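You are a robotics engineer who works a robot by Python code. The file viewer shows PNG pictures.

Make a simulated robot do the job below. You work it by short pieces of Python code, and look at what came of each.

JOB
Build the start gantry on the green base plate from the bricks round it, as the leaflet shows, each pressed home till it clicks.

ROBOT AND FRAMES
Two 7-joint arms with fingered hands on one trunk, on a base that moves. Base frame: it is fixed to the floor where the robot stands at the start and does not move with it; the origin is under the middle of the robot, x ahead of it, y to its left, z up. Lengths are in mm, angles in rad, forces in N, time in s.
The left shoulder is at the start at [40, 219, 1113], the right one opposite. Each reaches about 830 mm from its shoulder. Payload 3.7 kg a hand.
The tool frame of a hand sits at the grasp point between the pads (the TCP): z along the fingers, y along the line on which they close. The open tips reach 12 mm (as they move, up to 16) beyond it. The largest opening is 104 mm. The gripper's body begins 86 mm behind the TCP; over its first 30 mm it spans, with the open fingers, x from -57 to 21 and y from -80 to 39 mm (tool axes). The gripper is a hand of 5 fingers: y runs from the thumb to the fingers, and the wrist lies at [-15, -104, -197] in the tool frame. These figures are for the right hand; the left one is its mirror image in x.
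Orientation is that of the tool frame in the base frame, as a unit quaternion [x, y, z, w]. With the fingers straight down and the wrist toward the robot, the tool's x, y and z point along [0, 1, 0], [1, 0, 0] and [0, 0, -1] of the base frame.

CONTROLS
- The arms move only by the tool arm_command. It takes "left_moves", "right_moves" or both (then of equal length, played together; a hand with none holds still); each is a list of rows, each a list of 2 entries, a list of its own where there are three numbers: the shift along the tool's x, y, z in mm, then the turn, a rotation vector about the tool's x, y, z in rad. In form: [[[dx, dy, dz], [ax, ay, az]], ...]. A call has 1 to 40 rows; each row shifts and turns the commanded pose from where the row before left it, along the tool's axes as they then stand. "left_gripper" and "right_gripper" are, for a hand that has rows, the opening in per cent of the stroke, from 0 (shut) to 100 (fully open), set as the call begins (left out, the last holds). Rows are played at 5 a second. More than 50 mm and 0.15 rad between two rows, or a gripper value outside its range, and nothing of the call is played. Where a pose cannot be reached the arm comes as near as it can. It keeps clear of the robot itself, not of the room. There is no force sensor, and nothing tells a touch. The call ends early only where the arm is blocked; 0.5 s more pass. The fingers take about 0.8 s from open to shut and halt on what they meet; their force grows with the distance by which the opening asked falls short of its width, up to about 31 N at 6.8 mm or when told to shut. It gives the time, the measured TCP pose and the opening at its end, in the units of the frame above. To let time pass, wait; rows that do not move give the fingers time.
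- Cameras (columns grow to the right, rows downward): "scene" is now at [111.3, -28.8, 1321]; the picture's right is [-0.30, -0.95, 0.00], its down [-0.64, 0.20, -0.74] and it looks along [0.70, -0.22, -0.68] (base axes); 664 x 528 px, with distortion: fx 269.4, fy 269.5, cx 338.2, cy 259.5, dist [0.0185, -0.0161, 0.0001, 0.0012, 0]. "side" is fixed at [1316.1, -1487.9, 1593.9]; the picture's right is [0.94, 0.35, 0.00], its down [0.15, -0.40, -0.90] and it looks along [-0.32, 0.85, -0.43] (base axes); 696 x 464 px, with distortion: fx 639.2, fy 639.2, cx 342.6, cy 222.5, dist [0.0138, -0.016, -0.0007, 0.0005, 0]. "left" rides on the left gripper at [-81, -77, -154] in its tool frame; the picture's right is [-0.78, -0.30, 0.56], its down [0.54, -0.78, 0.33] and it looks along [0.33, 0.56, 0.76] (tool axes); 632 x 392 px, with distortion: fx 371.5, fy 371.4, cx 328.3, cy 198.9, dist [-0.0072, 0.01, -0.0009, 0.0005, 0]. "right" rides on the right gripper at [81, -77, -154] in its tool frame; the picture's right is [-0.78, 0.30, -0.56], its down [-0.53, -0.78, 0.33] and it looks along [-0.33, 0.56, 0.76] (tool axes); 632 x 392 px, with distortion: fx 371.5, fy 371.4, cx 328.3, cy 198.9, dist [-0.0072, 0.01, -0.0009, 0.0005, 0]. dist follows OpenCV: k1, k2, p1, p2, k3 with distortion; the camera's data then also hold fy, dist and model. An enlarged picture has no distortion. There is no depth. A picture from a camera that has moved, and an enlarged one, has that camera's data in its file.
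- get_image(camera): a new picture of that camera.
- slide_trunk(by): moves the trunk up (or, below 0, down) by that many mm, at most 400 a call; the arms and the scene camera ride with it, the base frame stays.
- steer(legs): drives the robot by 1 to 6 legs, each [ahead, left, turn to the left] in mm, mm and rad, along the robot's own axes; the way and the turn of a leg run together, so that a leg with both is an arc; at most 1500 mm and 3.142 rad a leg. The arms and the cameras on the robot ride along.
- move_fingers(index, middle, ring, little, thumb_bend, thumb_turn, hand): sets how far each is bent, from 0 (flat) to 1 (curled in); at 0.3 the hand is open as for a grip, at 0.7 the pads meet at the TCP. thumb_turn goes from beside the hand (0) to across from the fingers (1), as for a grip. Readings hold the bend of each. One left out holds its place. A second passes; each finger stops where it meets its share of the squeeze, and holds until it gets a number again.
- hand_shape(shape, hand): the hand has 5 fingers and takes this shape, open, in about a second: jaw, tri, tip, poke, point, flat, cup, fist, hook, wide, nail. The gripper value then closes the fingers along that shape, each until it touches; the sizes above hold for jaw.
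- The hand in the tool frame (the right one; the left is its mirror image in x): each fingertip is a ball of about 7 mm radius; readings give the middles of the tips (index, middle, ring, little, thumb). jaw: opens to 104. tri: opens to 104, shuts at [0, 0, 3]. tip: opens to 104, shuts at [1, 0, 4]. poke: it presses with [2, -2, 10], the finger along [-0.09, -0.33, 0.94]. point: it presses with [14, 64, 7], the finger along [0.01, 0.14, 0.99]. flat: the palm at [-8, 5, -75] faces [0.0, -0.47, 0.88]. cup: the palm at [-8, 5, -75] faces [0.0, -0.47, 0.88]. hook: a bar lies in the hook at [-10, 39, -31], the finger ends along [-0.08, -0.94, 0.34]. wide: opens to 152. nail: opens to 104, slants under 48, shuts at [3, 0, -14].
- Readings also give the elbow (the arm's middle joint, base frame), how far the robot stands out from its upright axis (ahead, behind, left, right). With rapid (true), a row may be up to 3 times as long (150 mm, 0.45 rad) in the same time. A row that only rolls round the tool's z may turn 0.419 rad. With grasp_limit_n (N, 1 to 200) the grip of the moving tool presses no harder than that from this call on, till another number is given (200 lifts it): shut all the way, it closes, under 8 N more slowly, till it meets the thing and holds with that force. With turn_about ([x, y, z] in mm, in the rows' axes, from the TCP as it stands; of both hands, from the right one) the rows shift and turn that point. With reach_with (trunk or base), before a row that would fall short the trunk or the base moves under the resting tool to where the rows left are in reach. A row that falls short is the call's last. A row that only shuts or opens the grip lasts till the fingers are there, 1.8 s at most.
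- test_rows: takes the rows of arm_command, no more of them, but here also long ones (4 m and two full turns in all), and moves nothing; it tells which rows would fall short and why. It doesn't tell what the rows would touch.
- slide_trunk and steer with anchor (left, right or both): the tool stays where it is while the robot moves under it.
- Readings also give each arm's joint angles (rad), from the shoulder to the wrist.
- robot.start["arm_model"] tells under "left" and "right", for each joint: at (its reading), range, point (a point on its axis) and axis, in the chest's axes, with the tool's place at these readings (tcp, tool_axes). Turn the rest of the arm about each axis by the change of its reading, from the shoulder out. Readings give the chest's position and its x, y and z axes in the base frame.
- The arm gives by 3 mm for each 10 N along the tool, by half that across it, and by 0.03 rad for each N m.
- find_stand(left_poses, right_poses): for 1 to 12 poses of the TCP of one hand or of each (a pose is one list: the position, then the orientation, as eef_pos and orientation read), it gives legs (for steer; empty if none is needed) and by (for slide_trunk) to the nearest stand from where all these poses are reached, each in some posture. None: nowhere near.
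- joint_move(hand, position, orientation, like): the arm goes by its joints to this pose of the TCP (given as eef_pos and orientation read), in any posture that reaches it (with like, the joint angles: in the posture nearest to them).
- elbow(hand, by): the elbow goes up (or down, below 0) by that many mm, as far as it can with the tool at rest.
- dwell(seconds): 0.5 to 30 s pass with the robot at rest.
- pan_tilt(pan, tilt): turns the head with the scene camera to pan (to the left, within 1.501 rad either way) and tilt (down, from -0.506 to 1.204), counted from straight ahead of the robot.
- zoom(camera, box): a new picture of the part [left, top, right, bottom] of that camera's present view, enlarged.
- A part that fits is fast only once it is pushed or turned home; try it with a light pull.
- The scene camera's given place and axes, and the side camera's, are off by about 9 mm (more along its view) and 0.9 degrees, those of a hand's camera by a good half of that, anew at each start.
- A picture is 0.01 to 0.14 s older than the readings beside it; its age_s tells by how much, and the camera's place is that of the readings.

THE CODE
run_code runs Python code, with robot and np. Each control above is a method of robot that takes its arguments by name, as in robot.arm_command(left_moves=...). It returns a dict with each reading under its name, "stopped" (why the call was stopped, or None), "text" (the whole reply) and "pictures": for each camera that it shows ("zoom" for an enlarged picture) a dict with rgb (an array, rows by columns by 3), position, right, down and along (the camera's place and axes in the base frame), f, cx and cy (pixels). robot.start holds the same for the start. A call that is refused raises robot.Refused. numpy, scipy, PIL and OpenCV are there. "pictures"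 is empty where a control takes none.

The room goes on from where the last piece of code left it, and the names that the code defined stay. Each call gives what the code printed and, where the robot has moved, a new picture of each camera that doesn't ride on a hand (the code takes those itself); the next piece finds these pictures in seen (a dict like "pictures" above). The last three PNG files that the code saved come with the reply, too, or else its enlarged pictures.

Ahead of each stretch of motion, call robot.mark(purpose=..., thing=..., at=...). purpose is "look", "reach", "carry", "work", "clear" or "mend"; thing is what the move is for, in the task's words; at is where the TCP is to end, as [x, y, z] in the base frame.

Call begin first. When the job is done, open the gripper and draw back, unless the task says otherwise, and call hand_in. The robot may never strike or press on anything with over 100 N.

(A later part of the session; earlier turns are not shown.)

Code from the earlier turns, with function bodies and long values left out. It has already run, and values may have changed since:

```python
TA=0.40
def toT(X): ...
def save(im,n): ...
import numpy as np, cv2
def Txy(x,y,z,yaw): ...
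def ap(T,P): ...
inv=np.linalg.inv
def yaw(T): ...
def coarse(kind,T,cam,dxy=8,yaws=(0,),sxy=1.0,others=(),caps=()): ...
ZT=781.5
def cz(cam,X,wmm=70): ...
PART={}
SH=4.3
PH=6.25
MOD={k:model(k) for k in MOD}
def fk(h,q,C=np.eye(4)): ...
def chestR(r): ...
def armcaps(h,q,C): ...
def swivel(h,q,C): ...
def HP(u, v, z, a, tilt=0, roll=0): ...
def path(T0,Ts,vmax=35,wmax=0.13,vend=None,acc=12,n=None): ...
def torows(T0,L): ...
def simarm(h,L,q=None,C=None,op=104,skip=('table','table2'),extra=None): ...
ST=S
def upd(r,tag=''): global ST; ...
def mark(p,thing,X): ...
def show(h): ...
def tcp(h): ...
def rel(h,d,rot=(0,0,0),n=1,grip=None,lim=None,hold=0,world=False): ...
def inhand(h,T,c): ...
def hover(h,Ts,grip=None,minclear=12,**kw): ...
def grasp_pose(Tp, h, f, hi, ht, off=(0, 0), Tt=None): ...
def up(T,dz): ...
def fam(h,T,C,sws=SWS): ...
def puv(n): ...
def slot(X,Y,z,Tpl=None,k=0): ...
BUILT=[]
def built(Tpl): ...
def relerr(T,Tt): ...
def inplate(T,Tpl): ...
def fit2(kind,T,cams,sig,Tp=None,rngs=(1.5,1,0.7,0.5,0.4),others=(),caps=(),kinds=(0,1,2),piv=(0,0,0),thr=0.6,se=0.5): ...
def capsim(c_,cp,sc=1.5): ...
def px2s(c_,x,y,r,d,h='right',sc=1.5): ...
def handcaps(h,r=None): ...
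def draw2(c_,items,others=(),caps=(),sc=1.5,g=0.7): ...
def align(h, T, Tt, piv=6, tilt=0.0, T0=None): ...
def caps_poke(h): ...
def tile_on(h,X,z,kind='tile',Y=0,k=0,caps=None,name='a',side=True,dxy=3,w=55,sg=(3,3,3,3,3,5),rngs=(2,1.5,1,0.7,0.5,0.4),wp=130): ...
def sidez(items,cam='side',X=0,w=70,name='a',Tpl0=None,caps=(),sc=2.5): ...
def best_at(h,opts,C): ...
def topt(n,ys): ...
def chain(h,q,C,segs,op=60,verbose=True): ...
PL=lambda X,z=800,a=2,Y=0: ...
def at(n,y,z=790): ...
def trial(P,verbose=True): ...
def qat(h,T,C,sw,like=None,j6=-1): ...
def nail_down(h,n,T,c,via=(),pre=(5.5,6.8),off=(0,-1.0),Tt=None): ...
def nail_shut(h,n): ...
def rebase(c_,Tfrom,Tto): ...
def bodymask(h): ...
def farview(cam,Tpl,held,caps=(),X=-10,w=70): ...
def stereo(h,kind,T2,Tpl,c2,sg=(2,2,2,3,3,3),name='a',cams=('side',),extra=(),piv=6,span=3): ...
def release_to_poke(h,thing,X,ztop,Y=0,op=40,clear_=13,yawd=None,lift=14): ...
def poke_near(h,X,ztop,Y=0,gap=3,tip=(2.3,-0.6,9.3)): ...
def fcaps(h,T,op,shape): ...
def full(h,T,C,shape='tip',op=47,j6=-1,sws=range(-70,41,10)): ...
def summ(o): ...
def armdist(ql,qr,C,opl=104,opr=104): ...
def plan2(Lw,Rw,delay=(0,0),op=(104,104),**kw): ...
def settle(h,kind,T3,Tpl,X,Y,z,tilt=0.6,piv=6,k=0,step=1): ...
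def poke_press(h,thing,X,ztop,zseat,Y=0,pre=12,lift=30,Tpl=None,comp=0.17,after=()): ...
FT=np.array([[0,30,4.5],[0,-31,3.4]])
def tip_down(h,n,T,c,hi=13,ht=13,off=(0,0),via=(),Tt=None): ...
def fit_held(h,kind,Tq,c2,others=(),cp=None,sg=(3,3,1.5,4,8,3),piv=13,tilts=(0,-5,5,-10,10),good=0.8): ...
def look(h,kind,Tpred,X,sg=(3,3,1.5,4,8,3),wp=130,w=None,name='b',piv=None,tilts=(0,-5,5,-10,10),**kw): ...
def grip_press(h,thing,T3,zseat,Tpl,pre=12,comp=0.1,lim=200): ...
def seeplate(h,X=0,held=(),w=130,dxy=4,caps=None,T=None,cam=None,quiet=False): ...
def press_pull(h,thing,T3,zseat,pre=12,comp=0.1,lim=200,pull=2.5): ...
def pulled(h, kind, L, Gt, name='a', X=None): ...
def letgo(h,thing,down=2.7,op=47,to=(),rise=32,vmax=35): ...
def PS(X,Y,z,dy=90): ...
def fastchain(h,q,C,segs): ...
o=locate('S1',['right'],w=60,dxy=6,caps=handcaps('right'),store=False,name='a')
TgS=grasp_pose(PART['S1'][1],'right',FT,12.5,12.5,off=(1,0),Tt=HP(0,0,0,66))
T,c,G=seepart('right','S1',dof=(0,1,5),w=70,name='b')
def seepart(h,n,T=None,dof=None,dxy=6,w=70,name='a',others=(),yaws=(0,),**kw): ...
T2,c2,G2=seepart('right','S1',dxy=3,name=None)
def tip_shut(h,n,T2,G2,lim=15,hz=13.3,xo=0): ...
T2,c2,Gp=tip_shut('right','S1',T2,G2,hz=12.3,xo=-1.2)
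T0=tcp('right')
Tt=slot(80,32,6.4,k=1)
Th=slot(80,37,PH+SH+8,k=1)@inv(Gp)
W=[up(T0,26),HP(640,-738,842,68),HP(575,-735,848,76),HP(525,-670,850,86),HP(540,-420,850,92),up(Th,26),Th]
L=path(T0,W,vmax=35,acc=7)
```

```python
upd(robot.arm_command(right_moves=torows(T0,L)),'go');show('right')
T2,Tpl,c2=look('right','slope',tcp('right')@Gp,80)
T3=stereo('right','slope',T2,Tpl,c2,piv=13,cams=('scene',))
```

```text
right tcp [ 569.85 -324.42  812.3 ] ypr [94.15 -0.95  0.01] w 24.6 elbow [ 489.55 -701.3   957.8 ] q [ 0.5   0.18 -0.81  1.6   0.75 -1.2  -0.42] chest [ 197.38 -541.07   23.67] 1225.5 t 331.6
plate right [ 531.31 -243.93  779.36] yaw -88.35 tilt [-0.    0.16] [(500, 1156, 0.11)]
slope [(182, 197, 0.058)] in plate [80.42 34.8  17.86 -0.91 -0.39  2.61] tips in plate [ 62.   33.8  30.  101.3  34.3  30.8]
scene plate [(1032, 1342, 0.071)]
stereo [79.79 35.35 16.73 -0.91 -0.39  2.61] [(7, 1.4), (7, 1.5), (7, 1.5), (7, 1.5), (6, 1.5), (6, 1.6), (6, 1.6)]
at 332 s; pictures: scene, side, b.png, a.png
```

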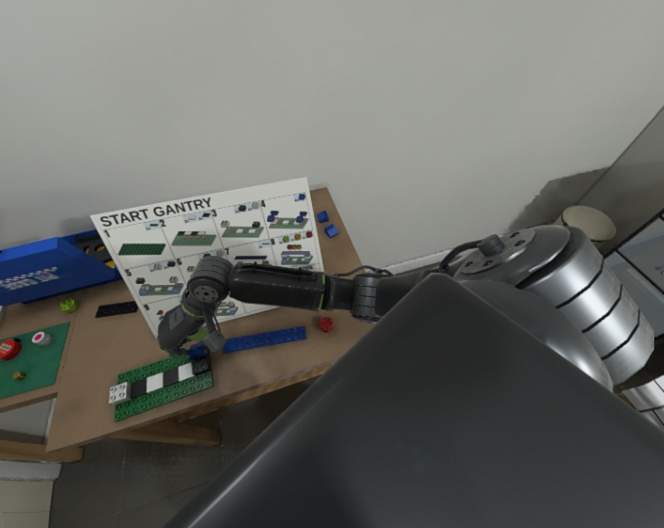

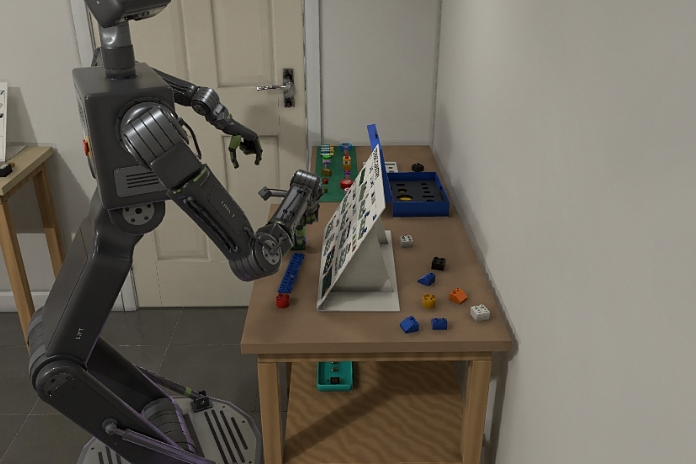

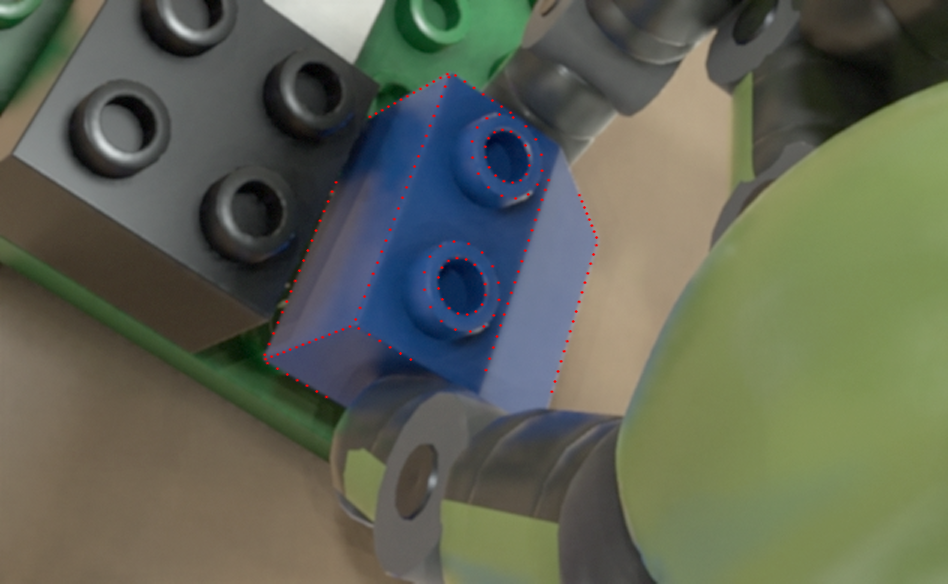

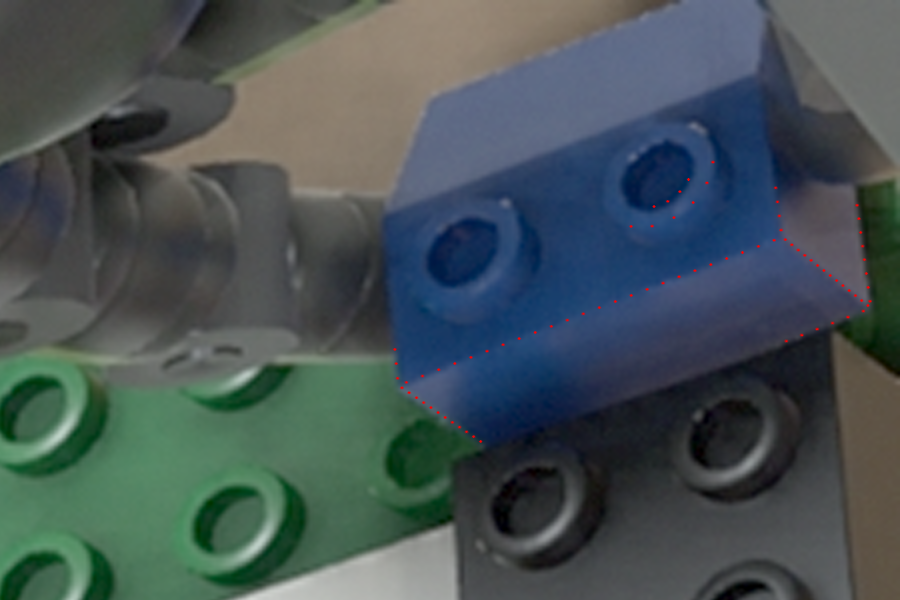

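```python
T3[:3,3]=0.6*T2[:3,3]+0.4*T3[:3,3]
Tq=settle('right','slope',T3,Tpl,80,32.2,9.8,tilt=1.0,piv=13,k=1)
T2,Tpl,c2=look('right','slope',Tq,80)
```

```text
move [ 3.08  0.11  7.64 -0.36 -0.97  2.59]
right tcp [ 567.96 -325.03  806.2 ] ypr [91.8  -1.17 -1.08] w 24.6 elbow [ 482.19 -706.88  952.6 ] q [ 0.47  0.19 -0.81  1.62  0.69 -1.18 -0.38] chest [ 197.28 -541.03   23.67] 1225.5 t 332.9
plate right [ 531.37 -243.74  778.92] yaw -88.44 tilt [0.06 0.03] [(565, 1293, 0.098)]
slope [(158, 173, 0.068)] in plate [81.06 33.39 11.9   0.31 -0.19  0.39] tips in plate [ 62.7  32.8  24.2 102.   31.7  24.8]
at 333 s; pictures: scene, side, b.png
```

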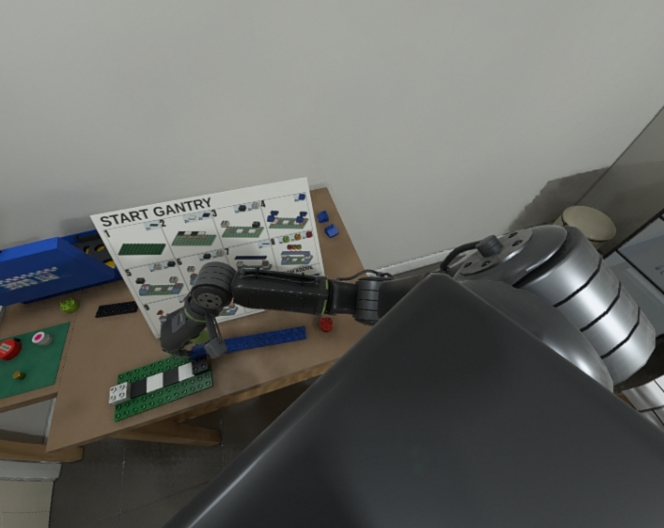

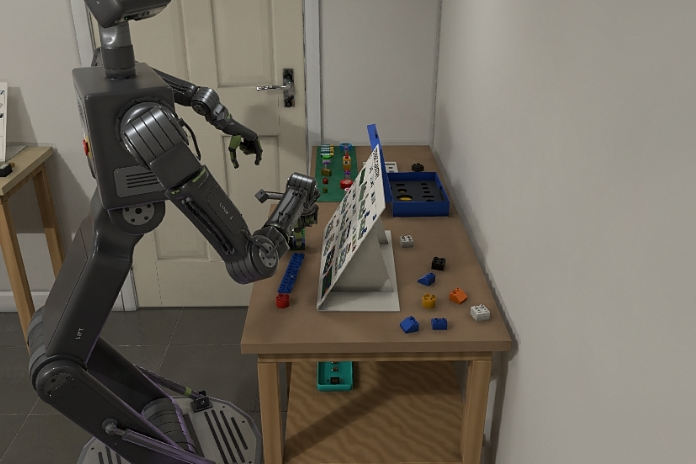

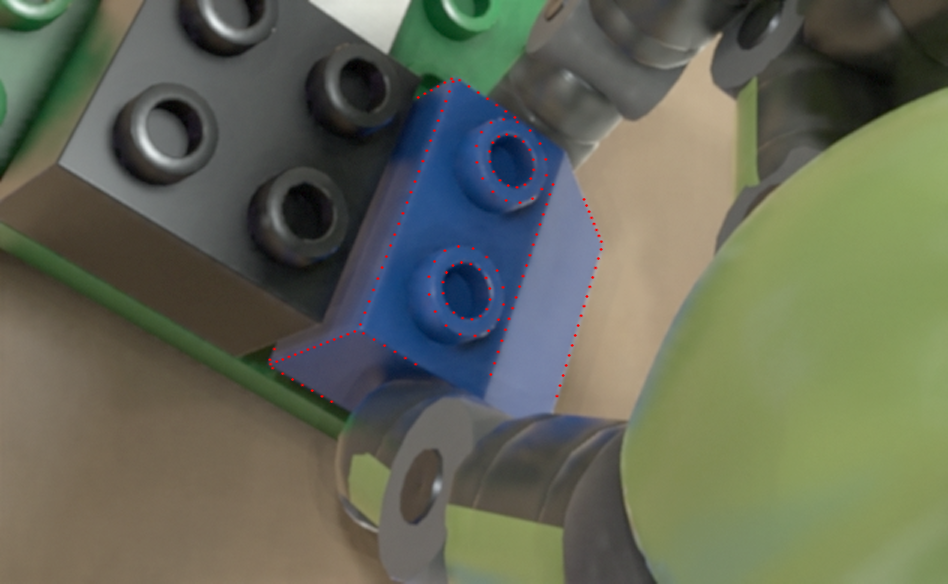

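```python
cp=handcaps('right');ck=cz('right',ap(Tpl,[80,0,18]),55)
Tk,st,sd=fit2('brick',slot(80,0,6.4),[ck],(2,2,3,0.3,0.3,1),others=[('slope',T2)],caps=cp);print(st,inplate(Tk,Tpl),sd[:3])
def raybias(T,c_,b):
    d=ap(T,[0,0,10])-c_['position'];d/=-d[2];T=T.copy();T[:3,3]+=d*b;return T
def nudge(h,T3,Tt,tilt=0.0,piv=13,gain=1.0):
    T0=tcp(h);Tn=align(h,T3,Tt,tilt=tilt,T0=T0,piv=piv);Tn[:3,3]=T0[:3,3]+gain*(Tn[:3,3]-T0[:3,3]);print('move',relerr(Tn,T0));Gt=inv(T0)@T3
    dz=max(T0[2,3]-Tn[2,3],0);upd(robot.arm_command(**{h+'_moves':torows(T0,[up(Tn,dz*0.8),Tn])}),'go');show(h);return tcp(h)@Gt
T3=raybias(T2,c2,0.3);print(inplate(T3,Tpl))
Tq=nudge('right',T3,slot(80,32.0,9.7,k=1))
T2,Tpl,c2=look('right','slope',Tq,80)
```

```text
[(262, 314, 0.05)] [80.16  0.33  6.44  0.01 -0.04 -0.22] [0.21 0.13 0.38]
[80.9  33.54 11.6   0.31 -0.19  0.39]
move [ 1.5   0.83  1.89  0.01 -0.01  0.39]
right tcp [ 566.17 -324.38  805.4 ] ypr [91.47 -1.06 -1.05] w 24.6 elbow [ 481.02 -706.82  949.9 ] q [ 0.47  0.18 -0.81  1.61  0.68 -1.17 -0.37] chest [ 196.93 -541.1    23.67] 1225.5 t 333.8
plate right [ 531.43 -244.6   780.61] yaw -88.44 tilt [-0.05  0.16] [(559, 1308, 0.103)]
slope [(148, 157, 0.068)] in plate [78.98 32.43 10.93 -0.   -0.46 -0.29] tips in plate [60.6 32.1 23.  99.9 30.7 23.7]
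at 334 s; pictures: scene, side, b.png
```

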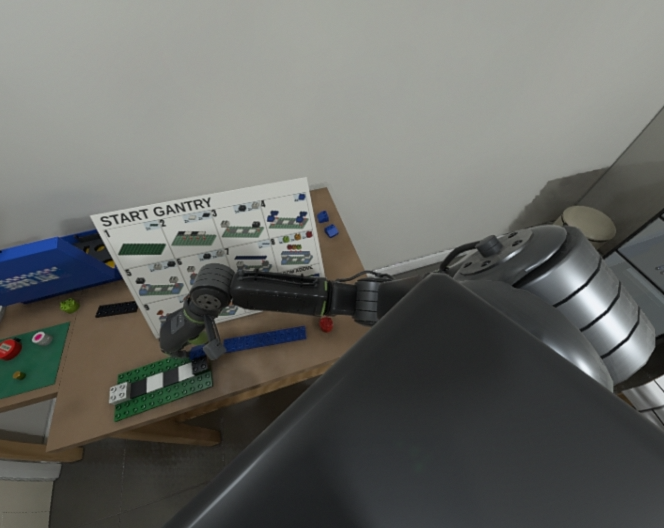

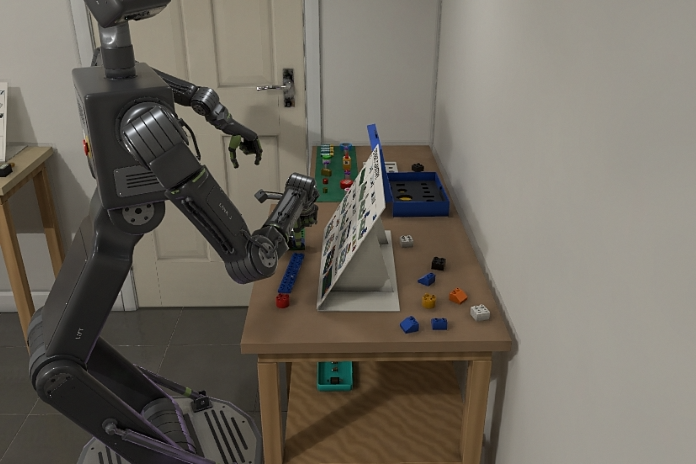

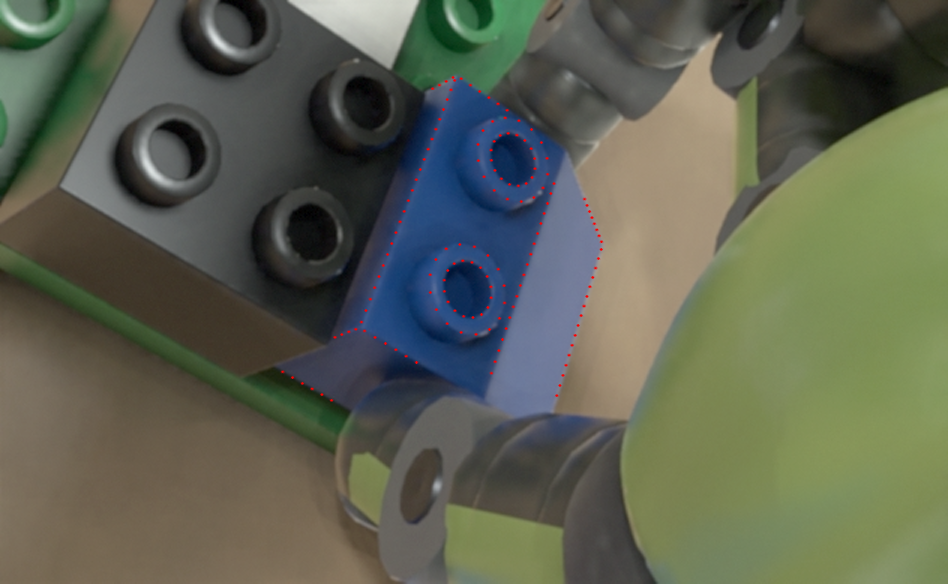

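```python
T3=raybias(T2,c2,0.2)
Tq=nudge('right',T3,slot(80.05,32.35,10.4,k=1))
T2,Tpl,c2=look('right','slope',Tq,80)
```

```text
move [ 0.18 -1.29  0.31 -0.01  0.01 -0.29]
right tcp [ 565.98 -324.84  805.4 ] ypr [91.33 -1.06 -1.05] w 24.5 elbow [ 479.47 -707.68  950.5 ] q [ 0.47  0.18 -0.81  1.62  0.68 -1.17 -0.37] chest [ 197.1  -540.96   23.68] 1225.5 t 334.3
plate right [ 530.87 -245.77  779.74] yaw -88.46 tilt [-0.01  0.1 ] [(533, 1281, 0.101)]
slope [(146, 158, 0.064)] in plate [79.24 32.42 10.97  0.01 -0.53 -0.17] tips in plate [ 61.   32.   22.9 100.3  30.6  23.6]
at 334 s; pictures: scene, side, b.png
```

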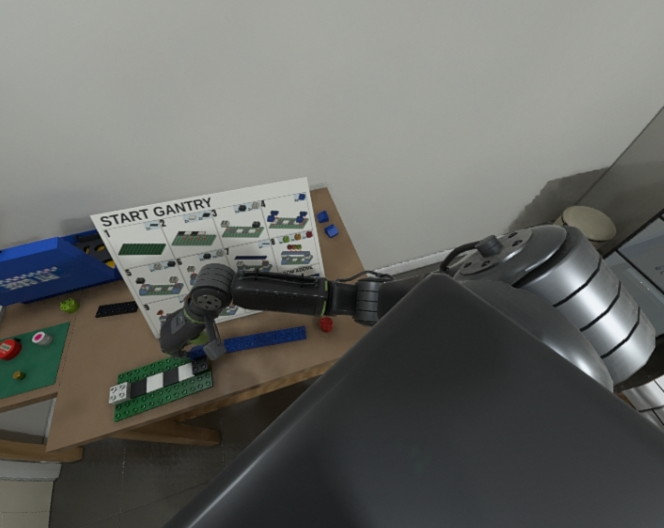

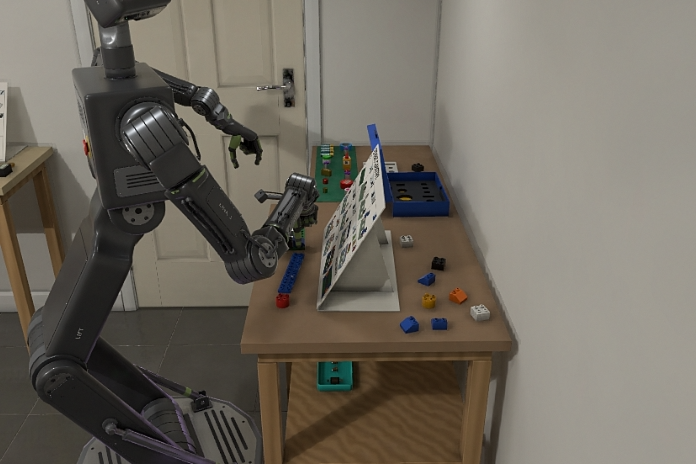

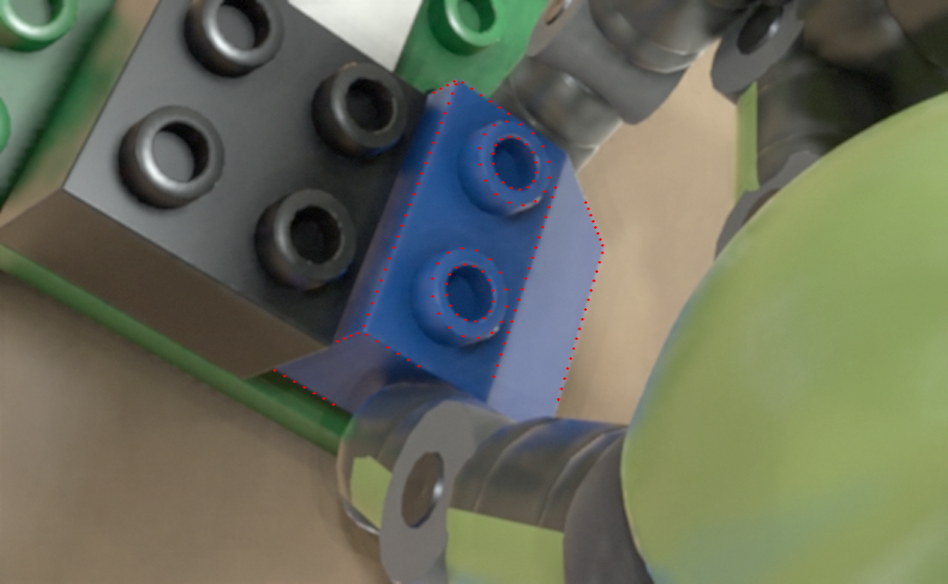

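```python
def hop(h,T3,Tt,lift=2.5,tilt=0.0,piv=13):
    T0=tcp(h);Tn=align(h,T3,Tt,tilt=tilt,T0=T0,piv=piv);print('move',relerr(Tn,T0));Gt=inv(T0)@T3;dz=T0[2,3]-Tn[2,3]
    upd(robot.arm_command(**{h+'_moves':torows(T0,[up(T0,lift),up(Tn,dz+lift),up(Tn,(dz+lift)/2),Tn])}),'go');show(h);return tcp(h)@Gt
T3=raybias(T2,c2,0.2)
Tq=hop('right',T3,slot(80.0,32.4,10.4,k=1))
T2,Tpl,c2=look('right','slope',Tq,80)
```

```text
move [ 0.13 -1.    0.35 -0.    0.   -0.17]
right tcp [ 565.79 -324.77  804.3 ] ypr [91.81 -1.4  -1.13] w 24.5 elbow [ 481.21 -710.48  952.1 ] q [ 0.46  0.19 -0.81  1.62  0.69 -1.17 -0.38] chest [ 197.04 -541.36   23.67] 1225.5 t 335.4
plate right [ 529.7  -245.49  780.13] yaw -88.55 tilt [0.   0.12] [(536, 1261, 0.104)]
slope [(162, 168, 0.059)] in plate [80.29 32.16 10.02  0.27 -0.21  0.09] tips in plate [ 62.   31.4  22.  101.3  30.4  22.4]
at 335 s; pictures: scene, side, b.png
```

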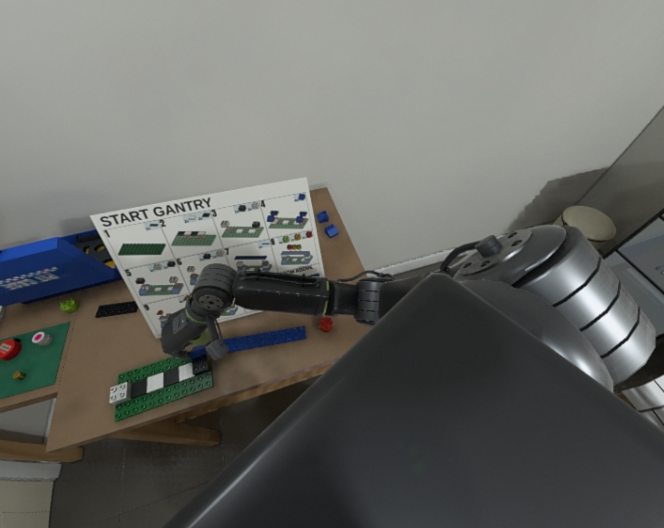

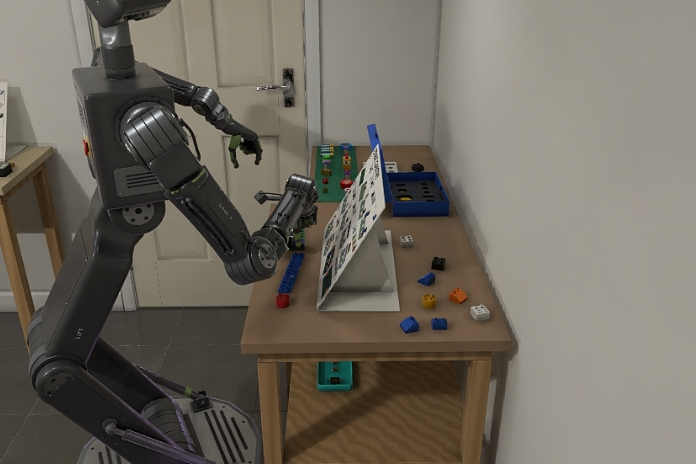

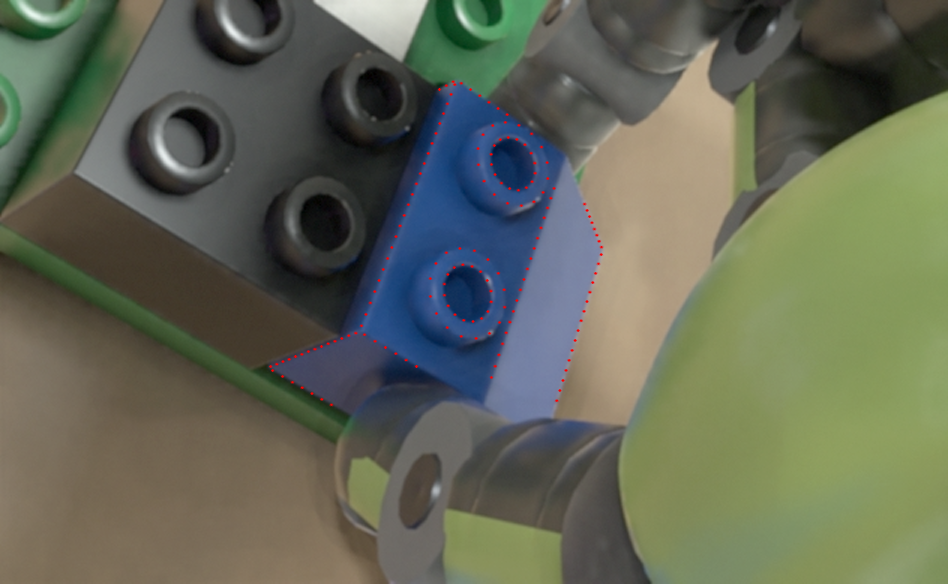

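```python
Lk=Txy(80,32,6.4,np.pi/2);Gt=inv(tcp('right'))@T2
press_pull('right','blue slope',T2,6.4,pull=-1.0)
T2,Tpl,e=pulled('right','slope',Lk,Gt)
```

```text
right tcp [ 563.97 -324.97  801.1 ] ypr [91.92 -1.46 -1.38] w 22.6 elbow [ 479.5  -711.71  947.3 ] q [ 0.46  0.19 -0.82  1.61  0.69 -1.15 -0.39] chest [ 196.37 -540.11   23.68] 1224.5 t 337.5
plate [ 528.72 -245.25  779.58] yaw -86.86 tilt [-0.02  0.14] [(510, 1258, 0.119)]
slope [(157, 164, 0.05)] in plate [80.08 32.45  6.43  0.04  0.02 -0.3 ] tips [ 62.4  31.2  19.  101.4  29.6  18.5]
at 338 s; pictures: scene, side, a.png
```

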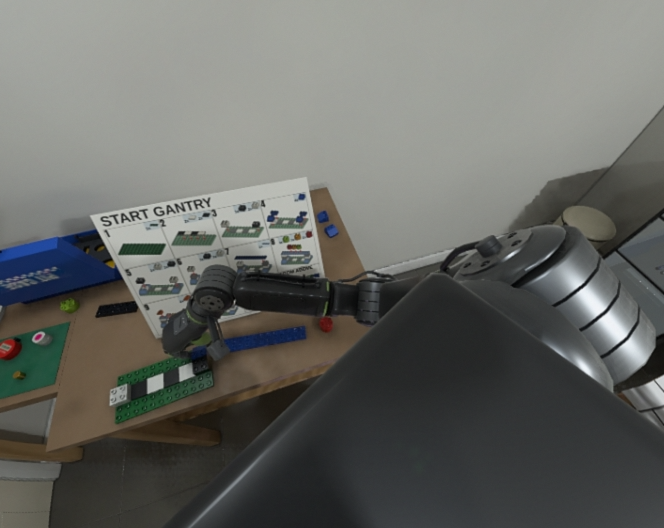

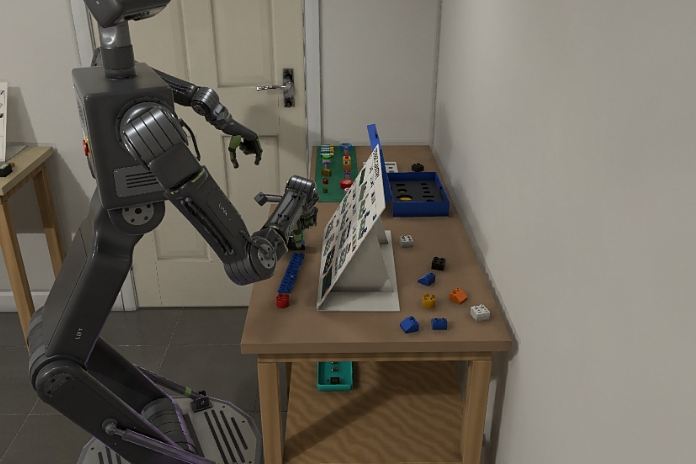

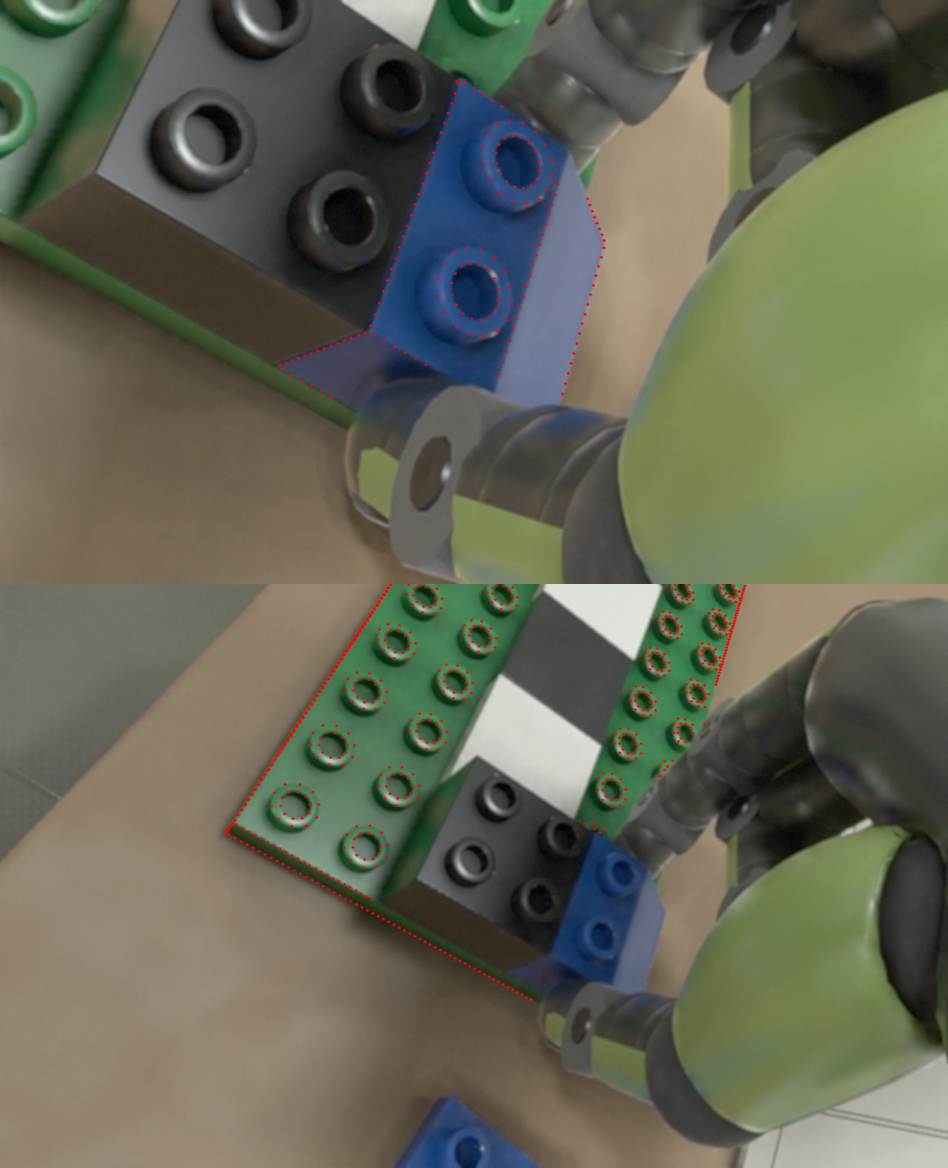

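```python
BUILT.append(('S1',Lk));Tpl=PART['G'][1];PU,PV,PA=puv('G')
C=chestR(ST);qr=np.array(ST['right_joint angles']);print(swivel('right',qr,C))
TgS=grasp_pose(PART['S2'][1],'right',FT,12.5,12.5,off=(-2,0),Tt=HP(0,0,0,107));print(toT(TgS[:3,3]))
T0=tcp('right')
W=[up(T0,35),HP(540,-420,848,92),HP(528,-660,848,92),HP(615,-765,848,98),HP(770,-750,848,105),up(TgS,46),up(TgS,28)]
back=[up(TgS,40),HP(760,-755,850,102),HP(615,-765,850,98),HP(528,-660,850,92),HP(505,-420,850,92),PS(80,-37,840),PS(80,-32,803)]
for sw in(None,-70,-80):
    q=qr if sw is None else qat('right',fk('right',qr,C)[0],C,sw);print(sw,fk('right',q,C)[1][3][2],fastchain('right',q,C,[('S2',W+[TgS]),('FR',back)])[0])
L=path(T0,W,vmax=40,acc=8);print(len(L),simarm('right',L,op=44));print(robot.test_rows(right_moves=torows(T0,L))['text'])
```

```text
-59.13444384181244
[ 822.42 -719.04  796.54]
None 950.8624160464566 [('S2', 'J4', 0.21, 'j6', 0.55, 'sw', 0), ('FR', 'fail')]
-70 936.5335692854035 [('S2', 'J4', 0.21, 'j6', 1.13, 'sw', 0), ('FR', 'J4', 0.19, 'j6', 0.83, 'sw', -63)]
-80 928.4847649154688 [('S2', 'J4', 0.21, 'j6', 1.34, 'sw', 0), ('FR', 'J4', 0.19, 'j6', 1.26, 'sw', -74)]
23 {'q': array([ 0.87,  0.72, -0.58,  0.6 ,  1.55, -1.56, -1.83]), 'err': np.float64(0.1), 'margin': np.float64(0.21), 'sw': -34, 'worst': [(33, 'leaf', 'fing', 0), (87, 'legFR', 'fing', 11), (99, 'supR', 'fing', 21)]}
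every row is in reach
right fingertips at the last pose, as now bent (base frame): [[1026.0, -329.0, 819.0], [1047.0, -340.0, 882.0], [1060.0, -332.0, 888.0], [1071.0, -326.0, 893.0], [1051.0, -359.0, 820.0]]
at 338 s; pictures: scene, side
```

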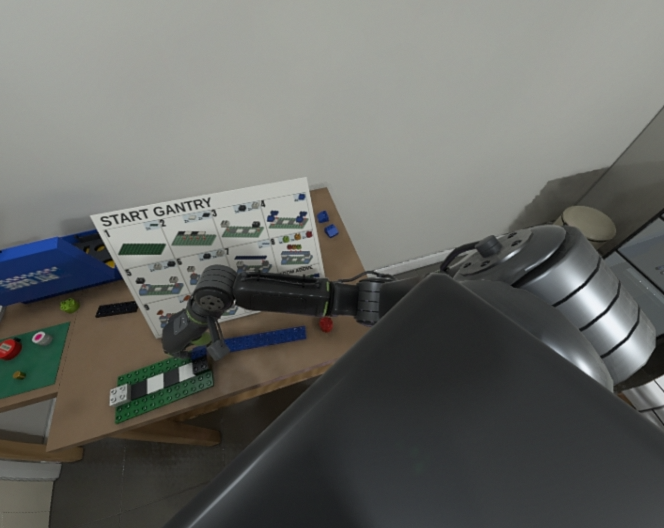

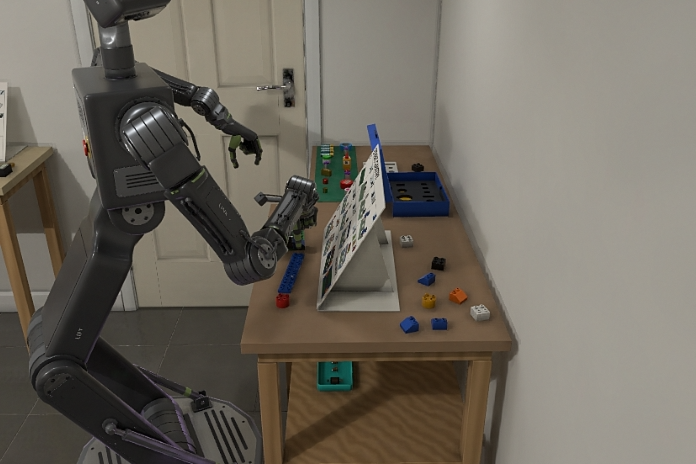

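```python
mark('clear','blue slope',up(T0,35)[:3,3])
upd(robot.arm_command(right_moves=[[[0,0,0],[0,0,0]]],right_gripper=42),'go')
mark('reach','blue slope',TgS[:3,3])
T0=tcp('right');W[0]=up(T0,35);hover('right',W,vmax=40,acc=8);print(ST['right_fingertips'])
T,c,G=seepart('right','S2',w=70,name='b')
c_,Tp=sidez([('slope',Txy(80,32,6.6,np.pi/2))],X=0,caps=[(a,b,r) for n,a,b,r in armcaps('right',np.array(ST['right_joint angles']),chestR(ST))],sc=1.5)
```

```text
sim 23 {'q': array([ 0.87,  0.72, -0.58,  0.61,  1.55, -1.56, -1.83]), 'err': np.float64(0.1), 'margin': np.float64(0.21), 'sw': -34, 'worst': [(31, 'leaf', 'fing', 0), (88, 'legFR', 'fing', 10), (99, 'supR', 'fing', 21)]}
right tcp [ 821.22 -721.34  823.  ] ypr [107.07  -0.91   0.16] w 44.8 elbow [ 579.26 -839.11 1076.9 ] q [ 0.84  0.74 -0.61  0.67  1.59 -1.54 -1.8 ] chest [ 198.9  -543.13   23.68] 1225.8 t 344.1
[[-0.3, 28.0, 2.6], [-8.6, -3.4, -47.4], [-25.5, -6.9, -55.1], [-37.4, -8.8, -62.3], [-0.3, -30.7, 3.0]]
S2 right [ 819.8  -718.56  778.47] yaw -162.82 [(209, 232, 0.05)] tips in part [ -1.41 -27.11  43.03  -1.22  31.58  41.69]
<string>:149: RuntimeWarning: Mean of empty slice.
numpy/_core/_methods.py:136: RuntimeWarning: invalid value encountered in divide
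  ret = um.true_divide(
side plate [] [ 528.72 -245.25  780.09]
   slope [] [80.  32.   6.6] 3.0
at 344 s; pictures: scene, side, b.png, a.png
```

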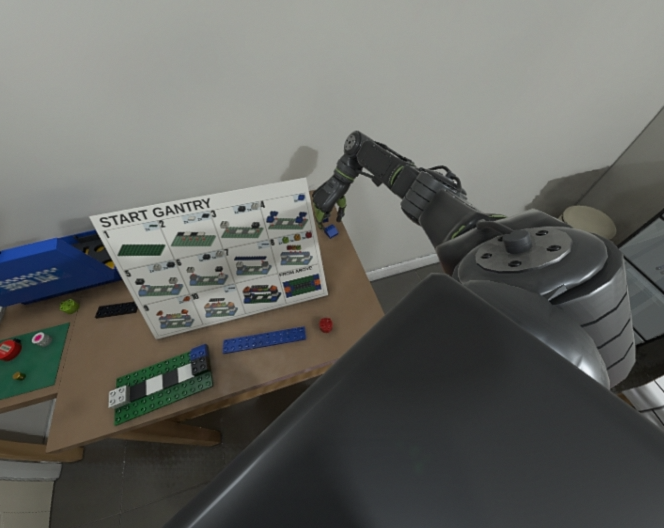

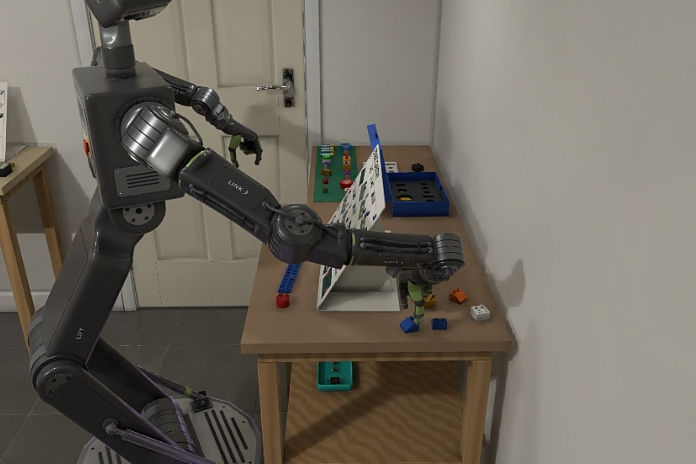

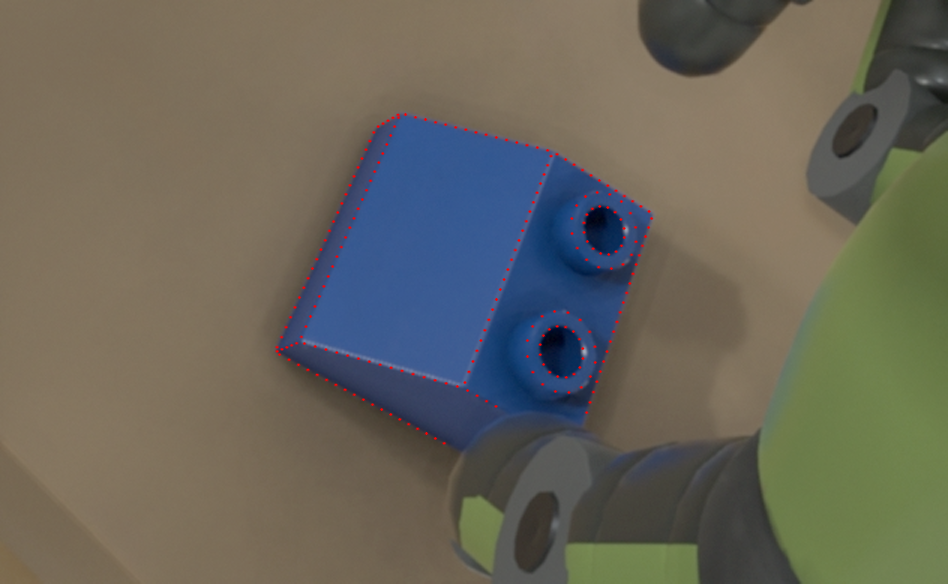

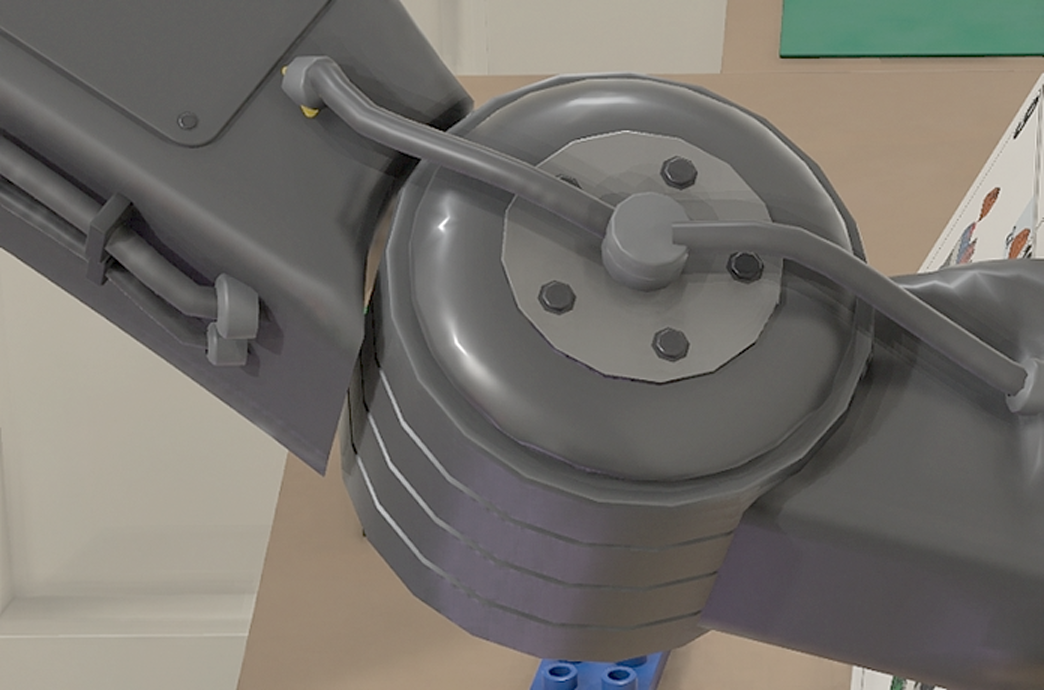

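```python
T2,c2,G2=tip_down('right','S2',T,c,hi=12.5,ht=12.5,off=(-2.7,0))
T2,c2,Gp=tip_shut('right','S2',T2,G2,hz=12.4,xo=-2.7)
T0=tcp('right');C=chestR(ST);qr=np.array(ST['right_joint angles'])
Th=slot(80,-37,PH+SH+8,k=3)@inv(Gp);print(toT(Th[:3,3]))
back=[up(T0,36),HP(760,-755,848,102),HP(615,-765,848,98),HP(528,-660,848,92),HP(502,-420,850,92),up(Th,26),Th]
def trysheets(h,segs,dzs=(0,-15,-30,-45,-60)):
    C=chestR(ST);q0=np.array(ST[h+'_joint angles']);T=fk(h,q0,C)[0];F=fam(h,T,C,np.radians(np.arange(-90,60,2.)));b=np.argmin(np.abs(F['Q']-q0).max(2).min(1));z0=fk(h,q0,C)[1][3][2]
    for dz in dzs:
        i=np.argmin(abs(F['E'][:,2]-z0-dz));q=q0 if dz==0 else F['Q'][b,i];print(dz,'sw',-90+2*i,fastchain(h,q,C,segs)[0])
trysheets('right',[('FR',back)])
```

```text
4 {'q': array([ 0.89,  0.66, -0.63,  0.46,  1.57, -1.51, -1.93]), 'err': np.float64(0.0), 'margin': np.float64(0.42), 'sw': 0, 'worst': [(95, 'supR', 'fing', 2), (107, 'leaf', 'fing', 0), (113, 'legBR', 'fing', 3)]}
right tcp [ 823.36 -717.58  794.9 ] ypr [107.07  -1.19  -0.07] w 44.8 elbow [ 586.16 -817.93 1078.2 ] q [ 0.88  0.67 -0.61  0.49  1.56 -1.51 -1.92] chest [ 198.84 -543.     23.67] 1225.8 t 345.7
S2 right [ 818.55 -719.43  779.81] yaw -162.75 [(229, 249, 0.061)] tips in part [ -4.52 -29.14  14.04  -4.39  29.54  12.4 ]
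corr [ 1.76 -0.2  -0.82] w 29.1
S2 right [ 817.18 -715.18  778.78] yaw -163.14 [(176, 205, 0.054)] tips in part [ -1.82 -17.85  11.65  -2.36  22.87  12.24]
[ 498.5  -329.86  814.08]
0 sw -34 [('FR', 'fail')]
-15 sw -56 [('FR', 'J4', 0.18, 'j6', 1.39, 'sw', -85)]
-30 sw -90 [('FR', 'fail')]
-45 sw -90 [('FR', 'fail')]
-60 sw -90 [('FR', 'fail')]
at 347 s; pictures: scene, side, a.png
```

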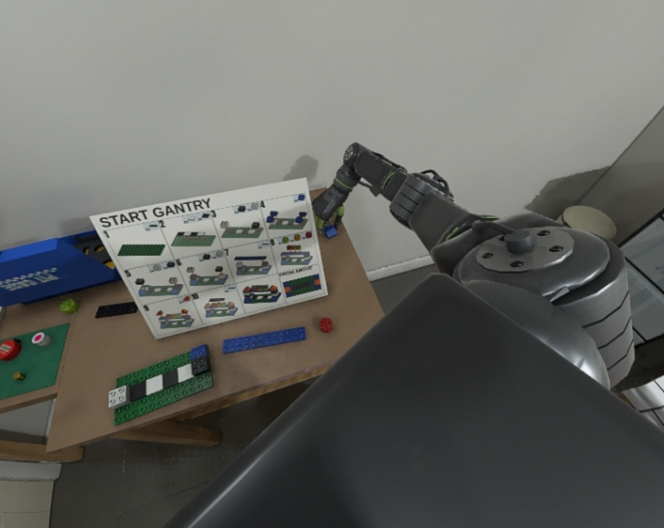

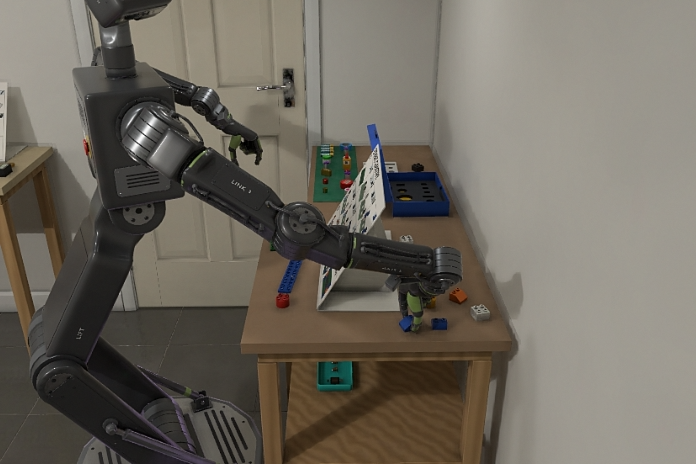

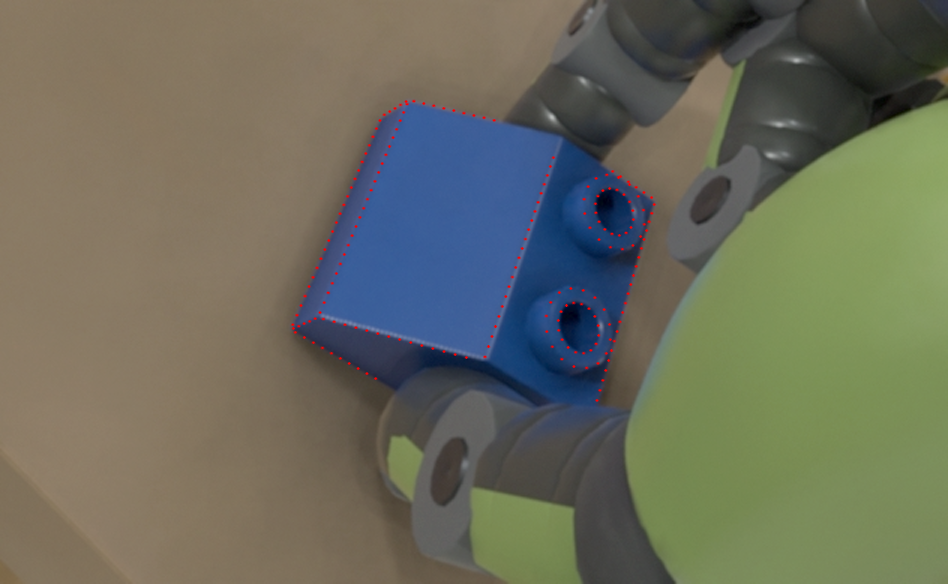

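```python
mark('carry','blue slope',(slot(80,-32,6.4,k=3)@inv(Gp))[:3,3])
hover('right',[up(T0,34),HP(770,-745,846,103)],vmax=25,acc=8)
back=[HP(615,-765,848,98),HP(528,-660,848,92),HP(502,-420,850,92),up(Th,26),Th]
trysheets('right',[('FR',back)],dzs=(0,-10,-20,-30,-40));print(ST['right_gripper_width'])
```

```text
sim 7 {'q': array([ 0.54,  0.97, -0.48,  1.15,  1.7 , -1.45, -1.54]), 'err': np.float64(0.0), 'margin': np.float64(0.45), 'sw': -23, 'worst': [(76, 'leaf', 'fing', 6), (95, 'supR', 'fing', 0), (118, 'legBR', 'fing', 0)]}
right tcp [ 769.82 -745.86  844.7 ] ypr [103.19  -0.44  -0.14] w 28.2 elbow [ 526.59 -921.83 1080.4 ] q [ 0.56  0.99 -0.53  1.15  1.74 -1.44 -1.56] chest [ 197.49 -542.86   23.68] 1226.3 t 348.8
0 sw -20 [('FR', 'fail')]
-10 sw -26 [('FR', 'fail')]
-20 sw -30 [('FR', 'J4', 0.18, 'j6', 0.81, 'sw', -64)]
-30 sw -34 [('FR', 'J4', 0.18, 'j6', 1.02, 'sw', -68)]
-40 sw -40 [('FR', 'J4', 0.18, 'j6', 1.25, 'sw', -74)]
28.2
at 349 s; pictures: scene, side
```

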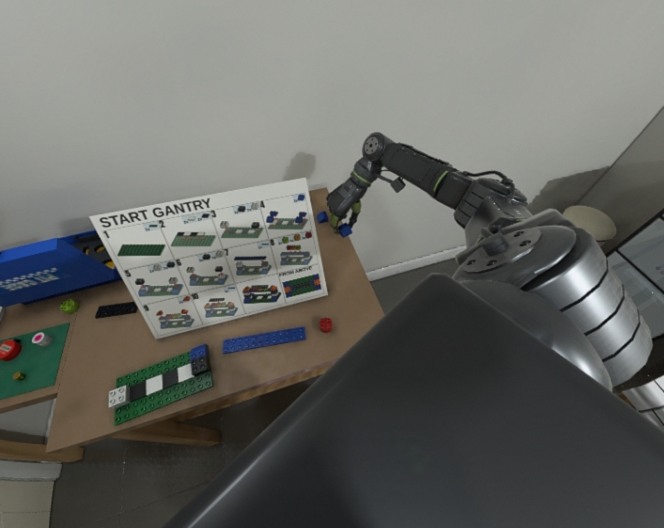

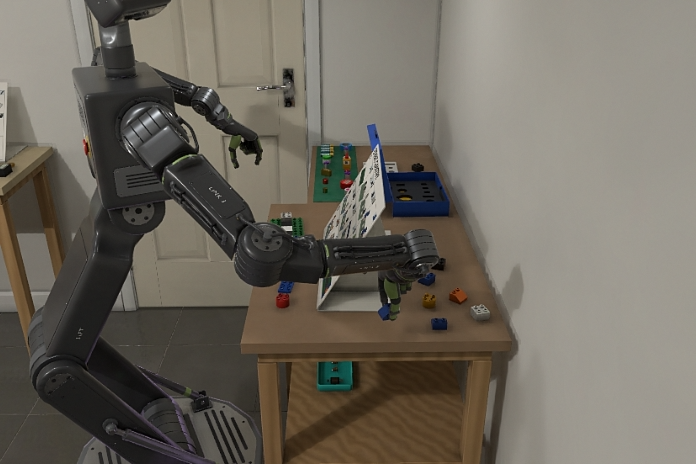

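```python
upd(robot.elbow(hand='right',by=-50),'elbow');show('right')
Th=slot(80,-36,PH+SH+7,k=3)@inv(Gp);Tv=slot(80,-47,PH+SH+32,k=3)@inv(Gp)
back=[HP(615,-762,848,98),HP(528,-660,848,92),HP(495,-420,850,92),Tv,Th]
hover('right',back,vmax=36,acc=7)
T2,Tpl,c2=look('right','slope',tcp('right')@Gp,80)
```

```text
right tcp [ 769.79 -745.41  844.3 ] ypr [103.19  -0.62   0.04] w 27.5 elbow [ 517.9  -890.26 1035.9 ] q [ 0.46  0.8  -0.12  1.15  1.43 -1.65 -1.55] chest [ 198.93 -542.27   23.67] 1226.1 t 349.8
sim 23 {'q': array([ 0.23,  0.03, -0.68,  1.78,  0.49, -1.34, -0.46]), 'err': np.float64(0.0), 'margin': np.float64(0.17), 'sw': -78, 'worst': [(52, 'leaf', 'fing', 8), (87, 'legFR', 'fing', 10), (123, 'supR', 'fing', 0)]}
right tcp [ 502.5  -332.21  807.  ] ypr [93.21 -0.58 -0.02] w 26.6 elbow [ 453.6  -715.96  937.8 ] q [ 0.37  0.18 -0.87  1.77  0.59 -1.23 -0.28] chest [ 197.57 -540.61   23.67] 1226.3 t 354.8
plate right [ 529.1  -244.22  779.29] yaw -85.89 tilt [0.03 0.05] [(125, 651, 0.104)]
slope [(180, 207, 0.053)] in plate [ 83.78 -36.8   13.87  -1.19  -1.64   0.17] tips in plate [ 63.6 -34.1  24.2 105.5 -34.5  25.7]
at 355 s; pictures: scene, side, b.png
```

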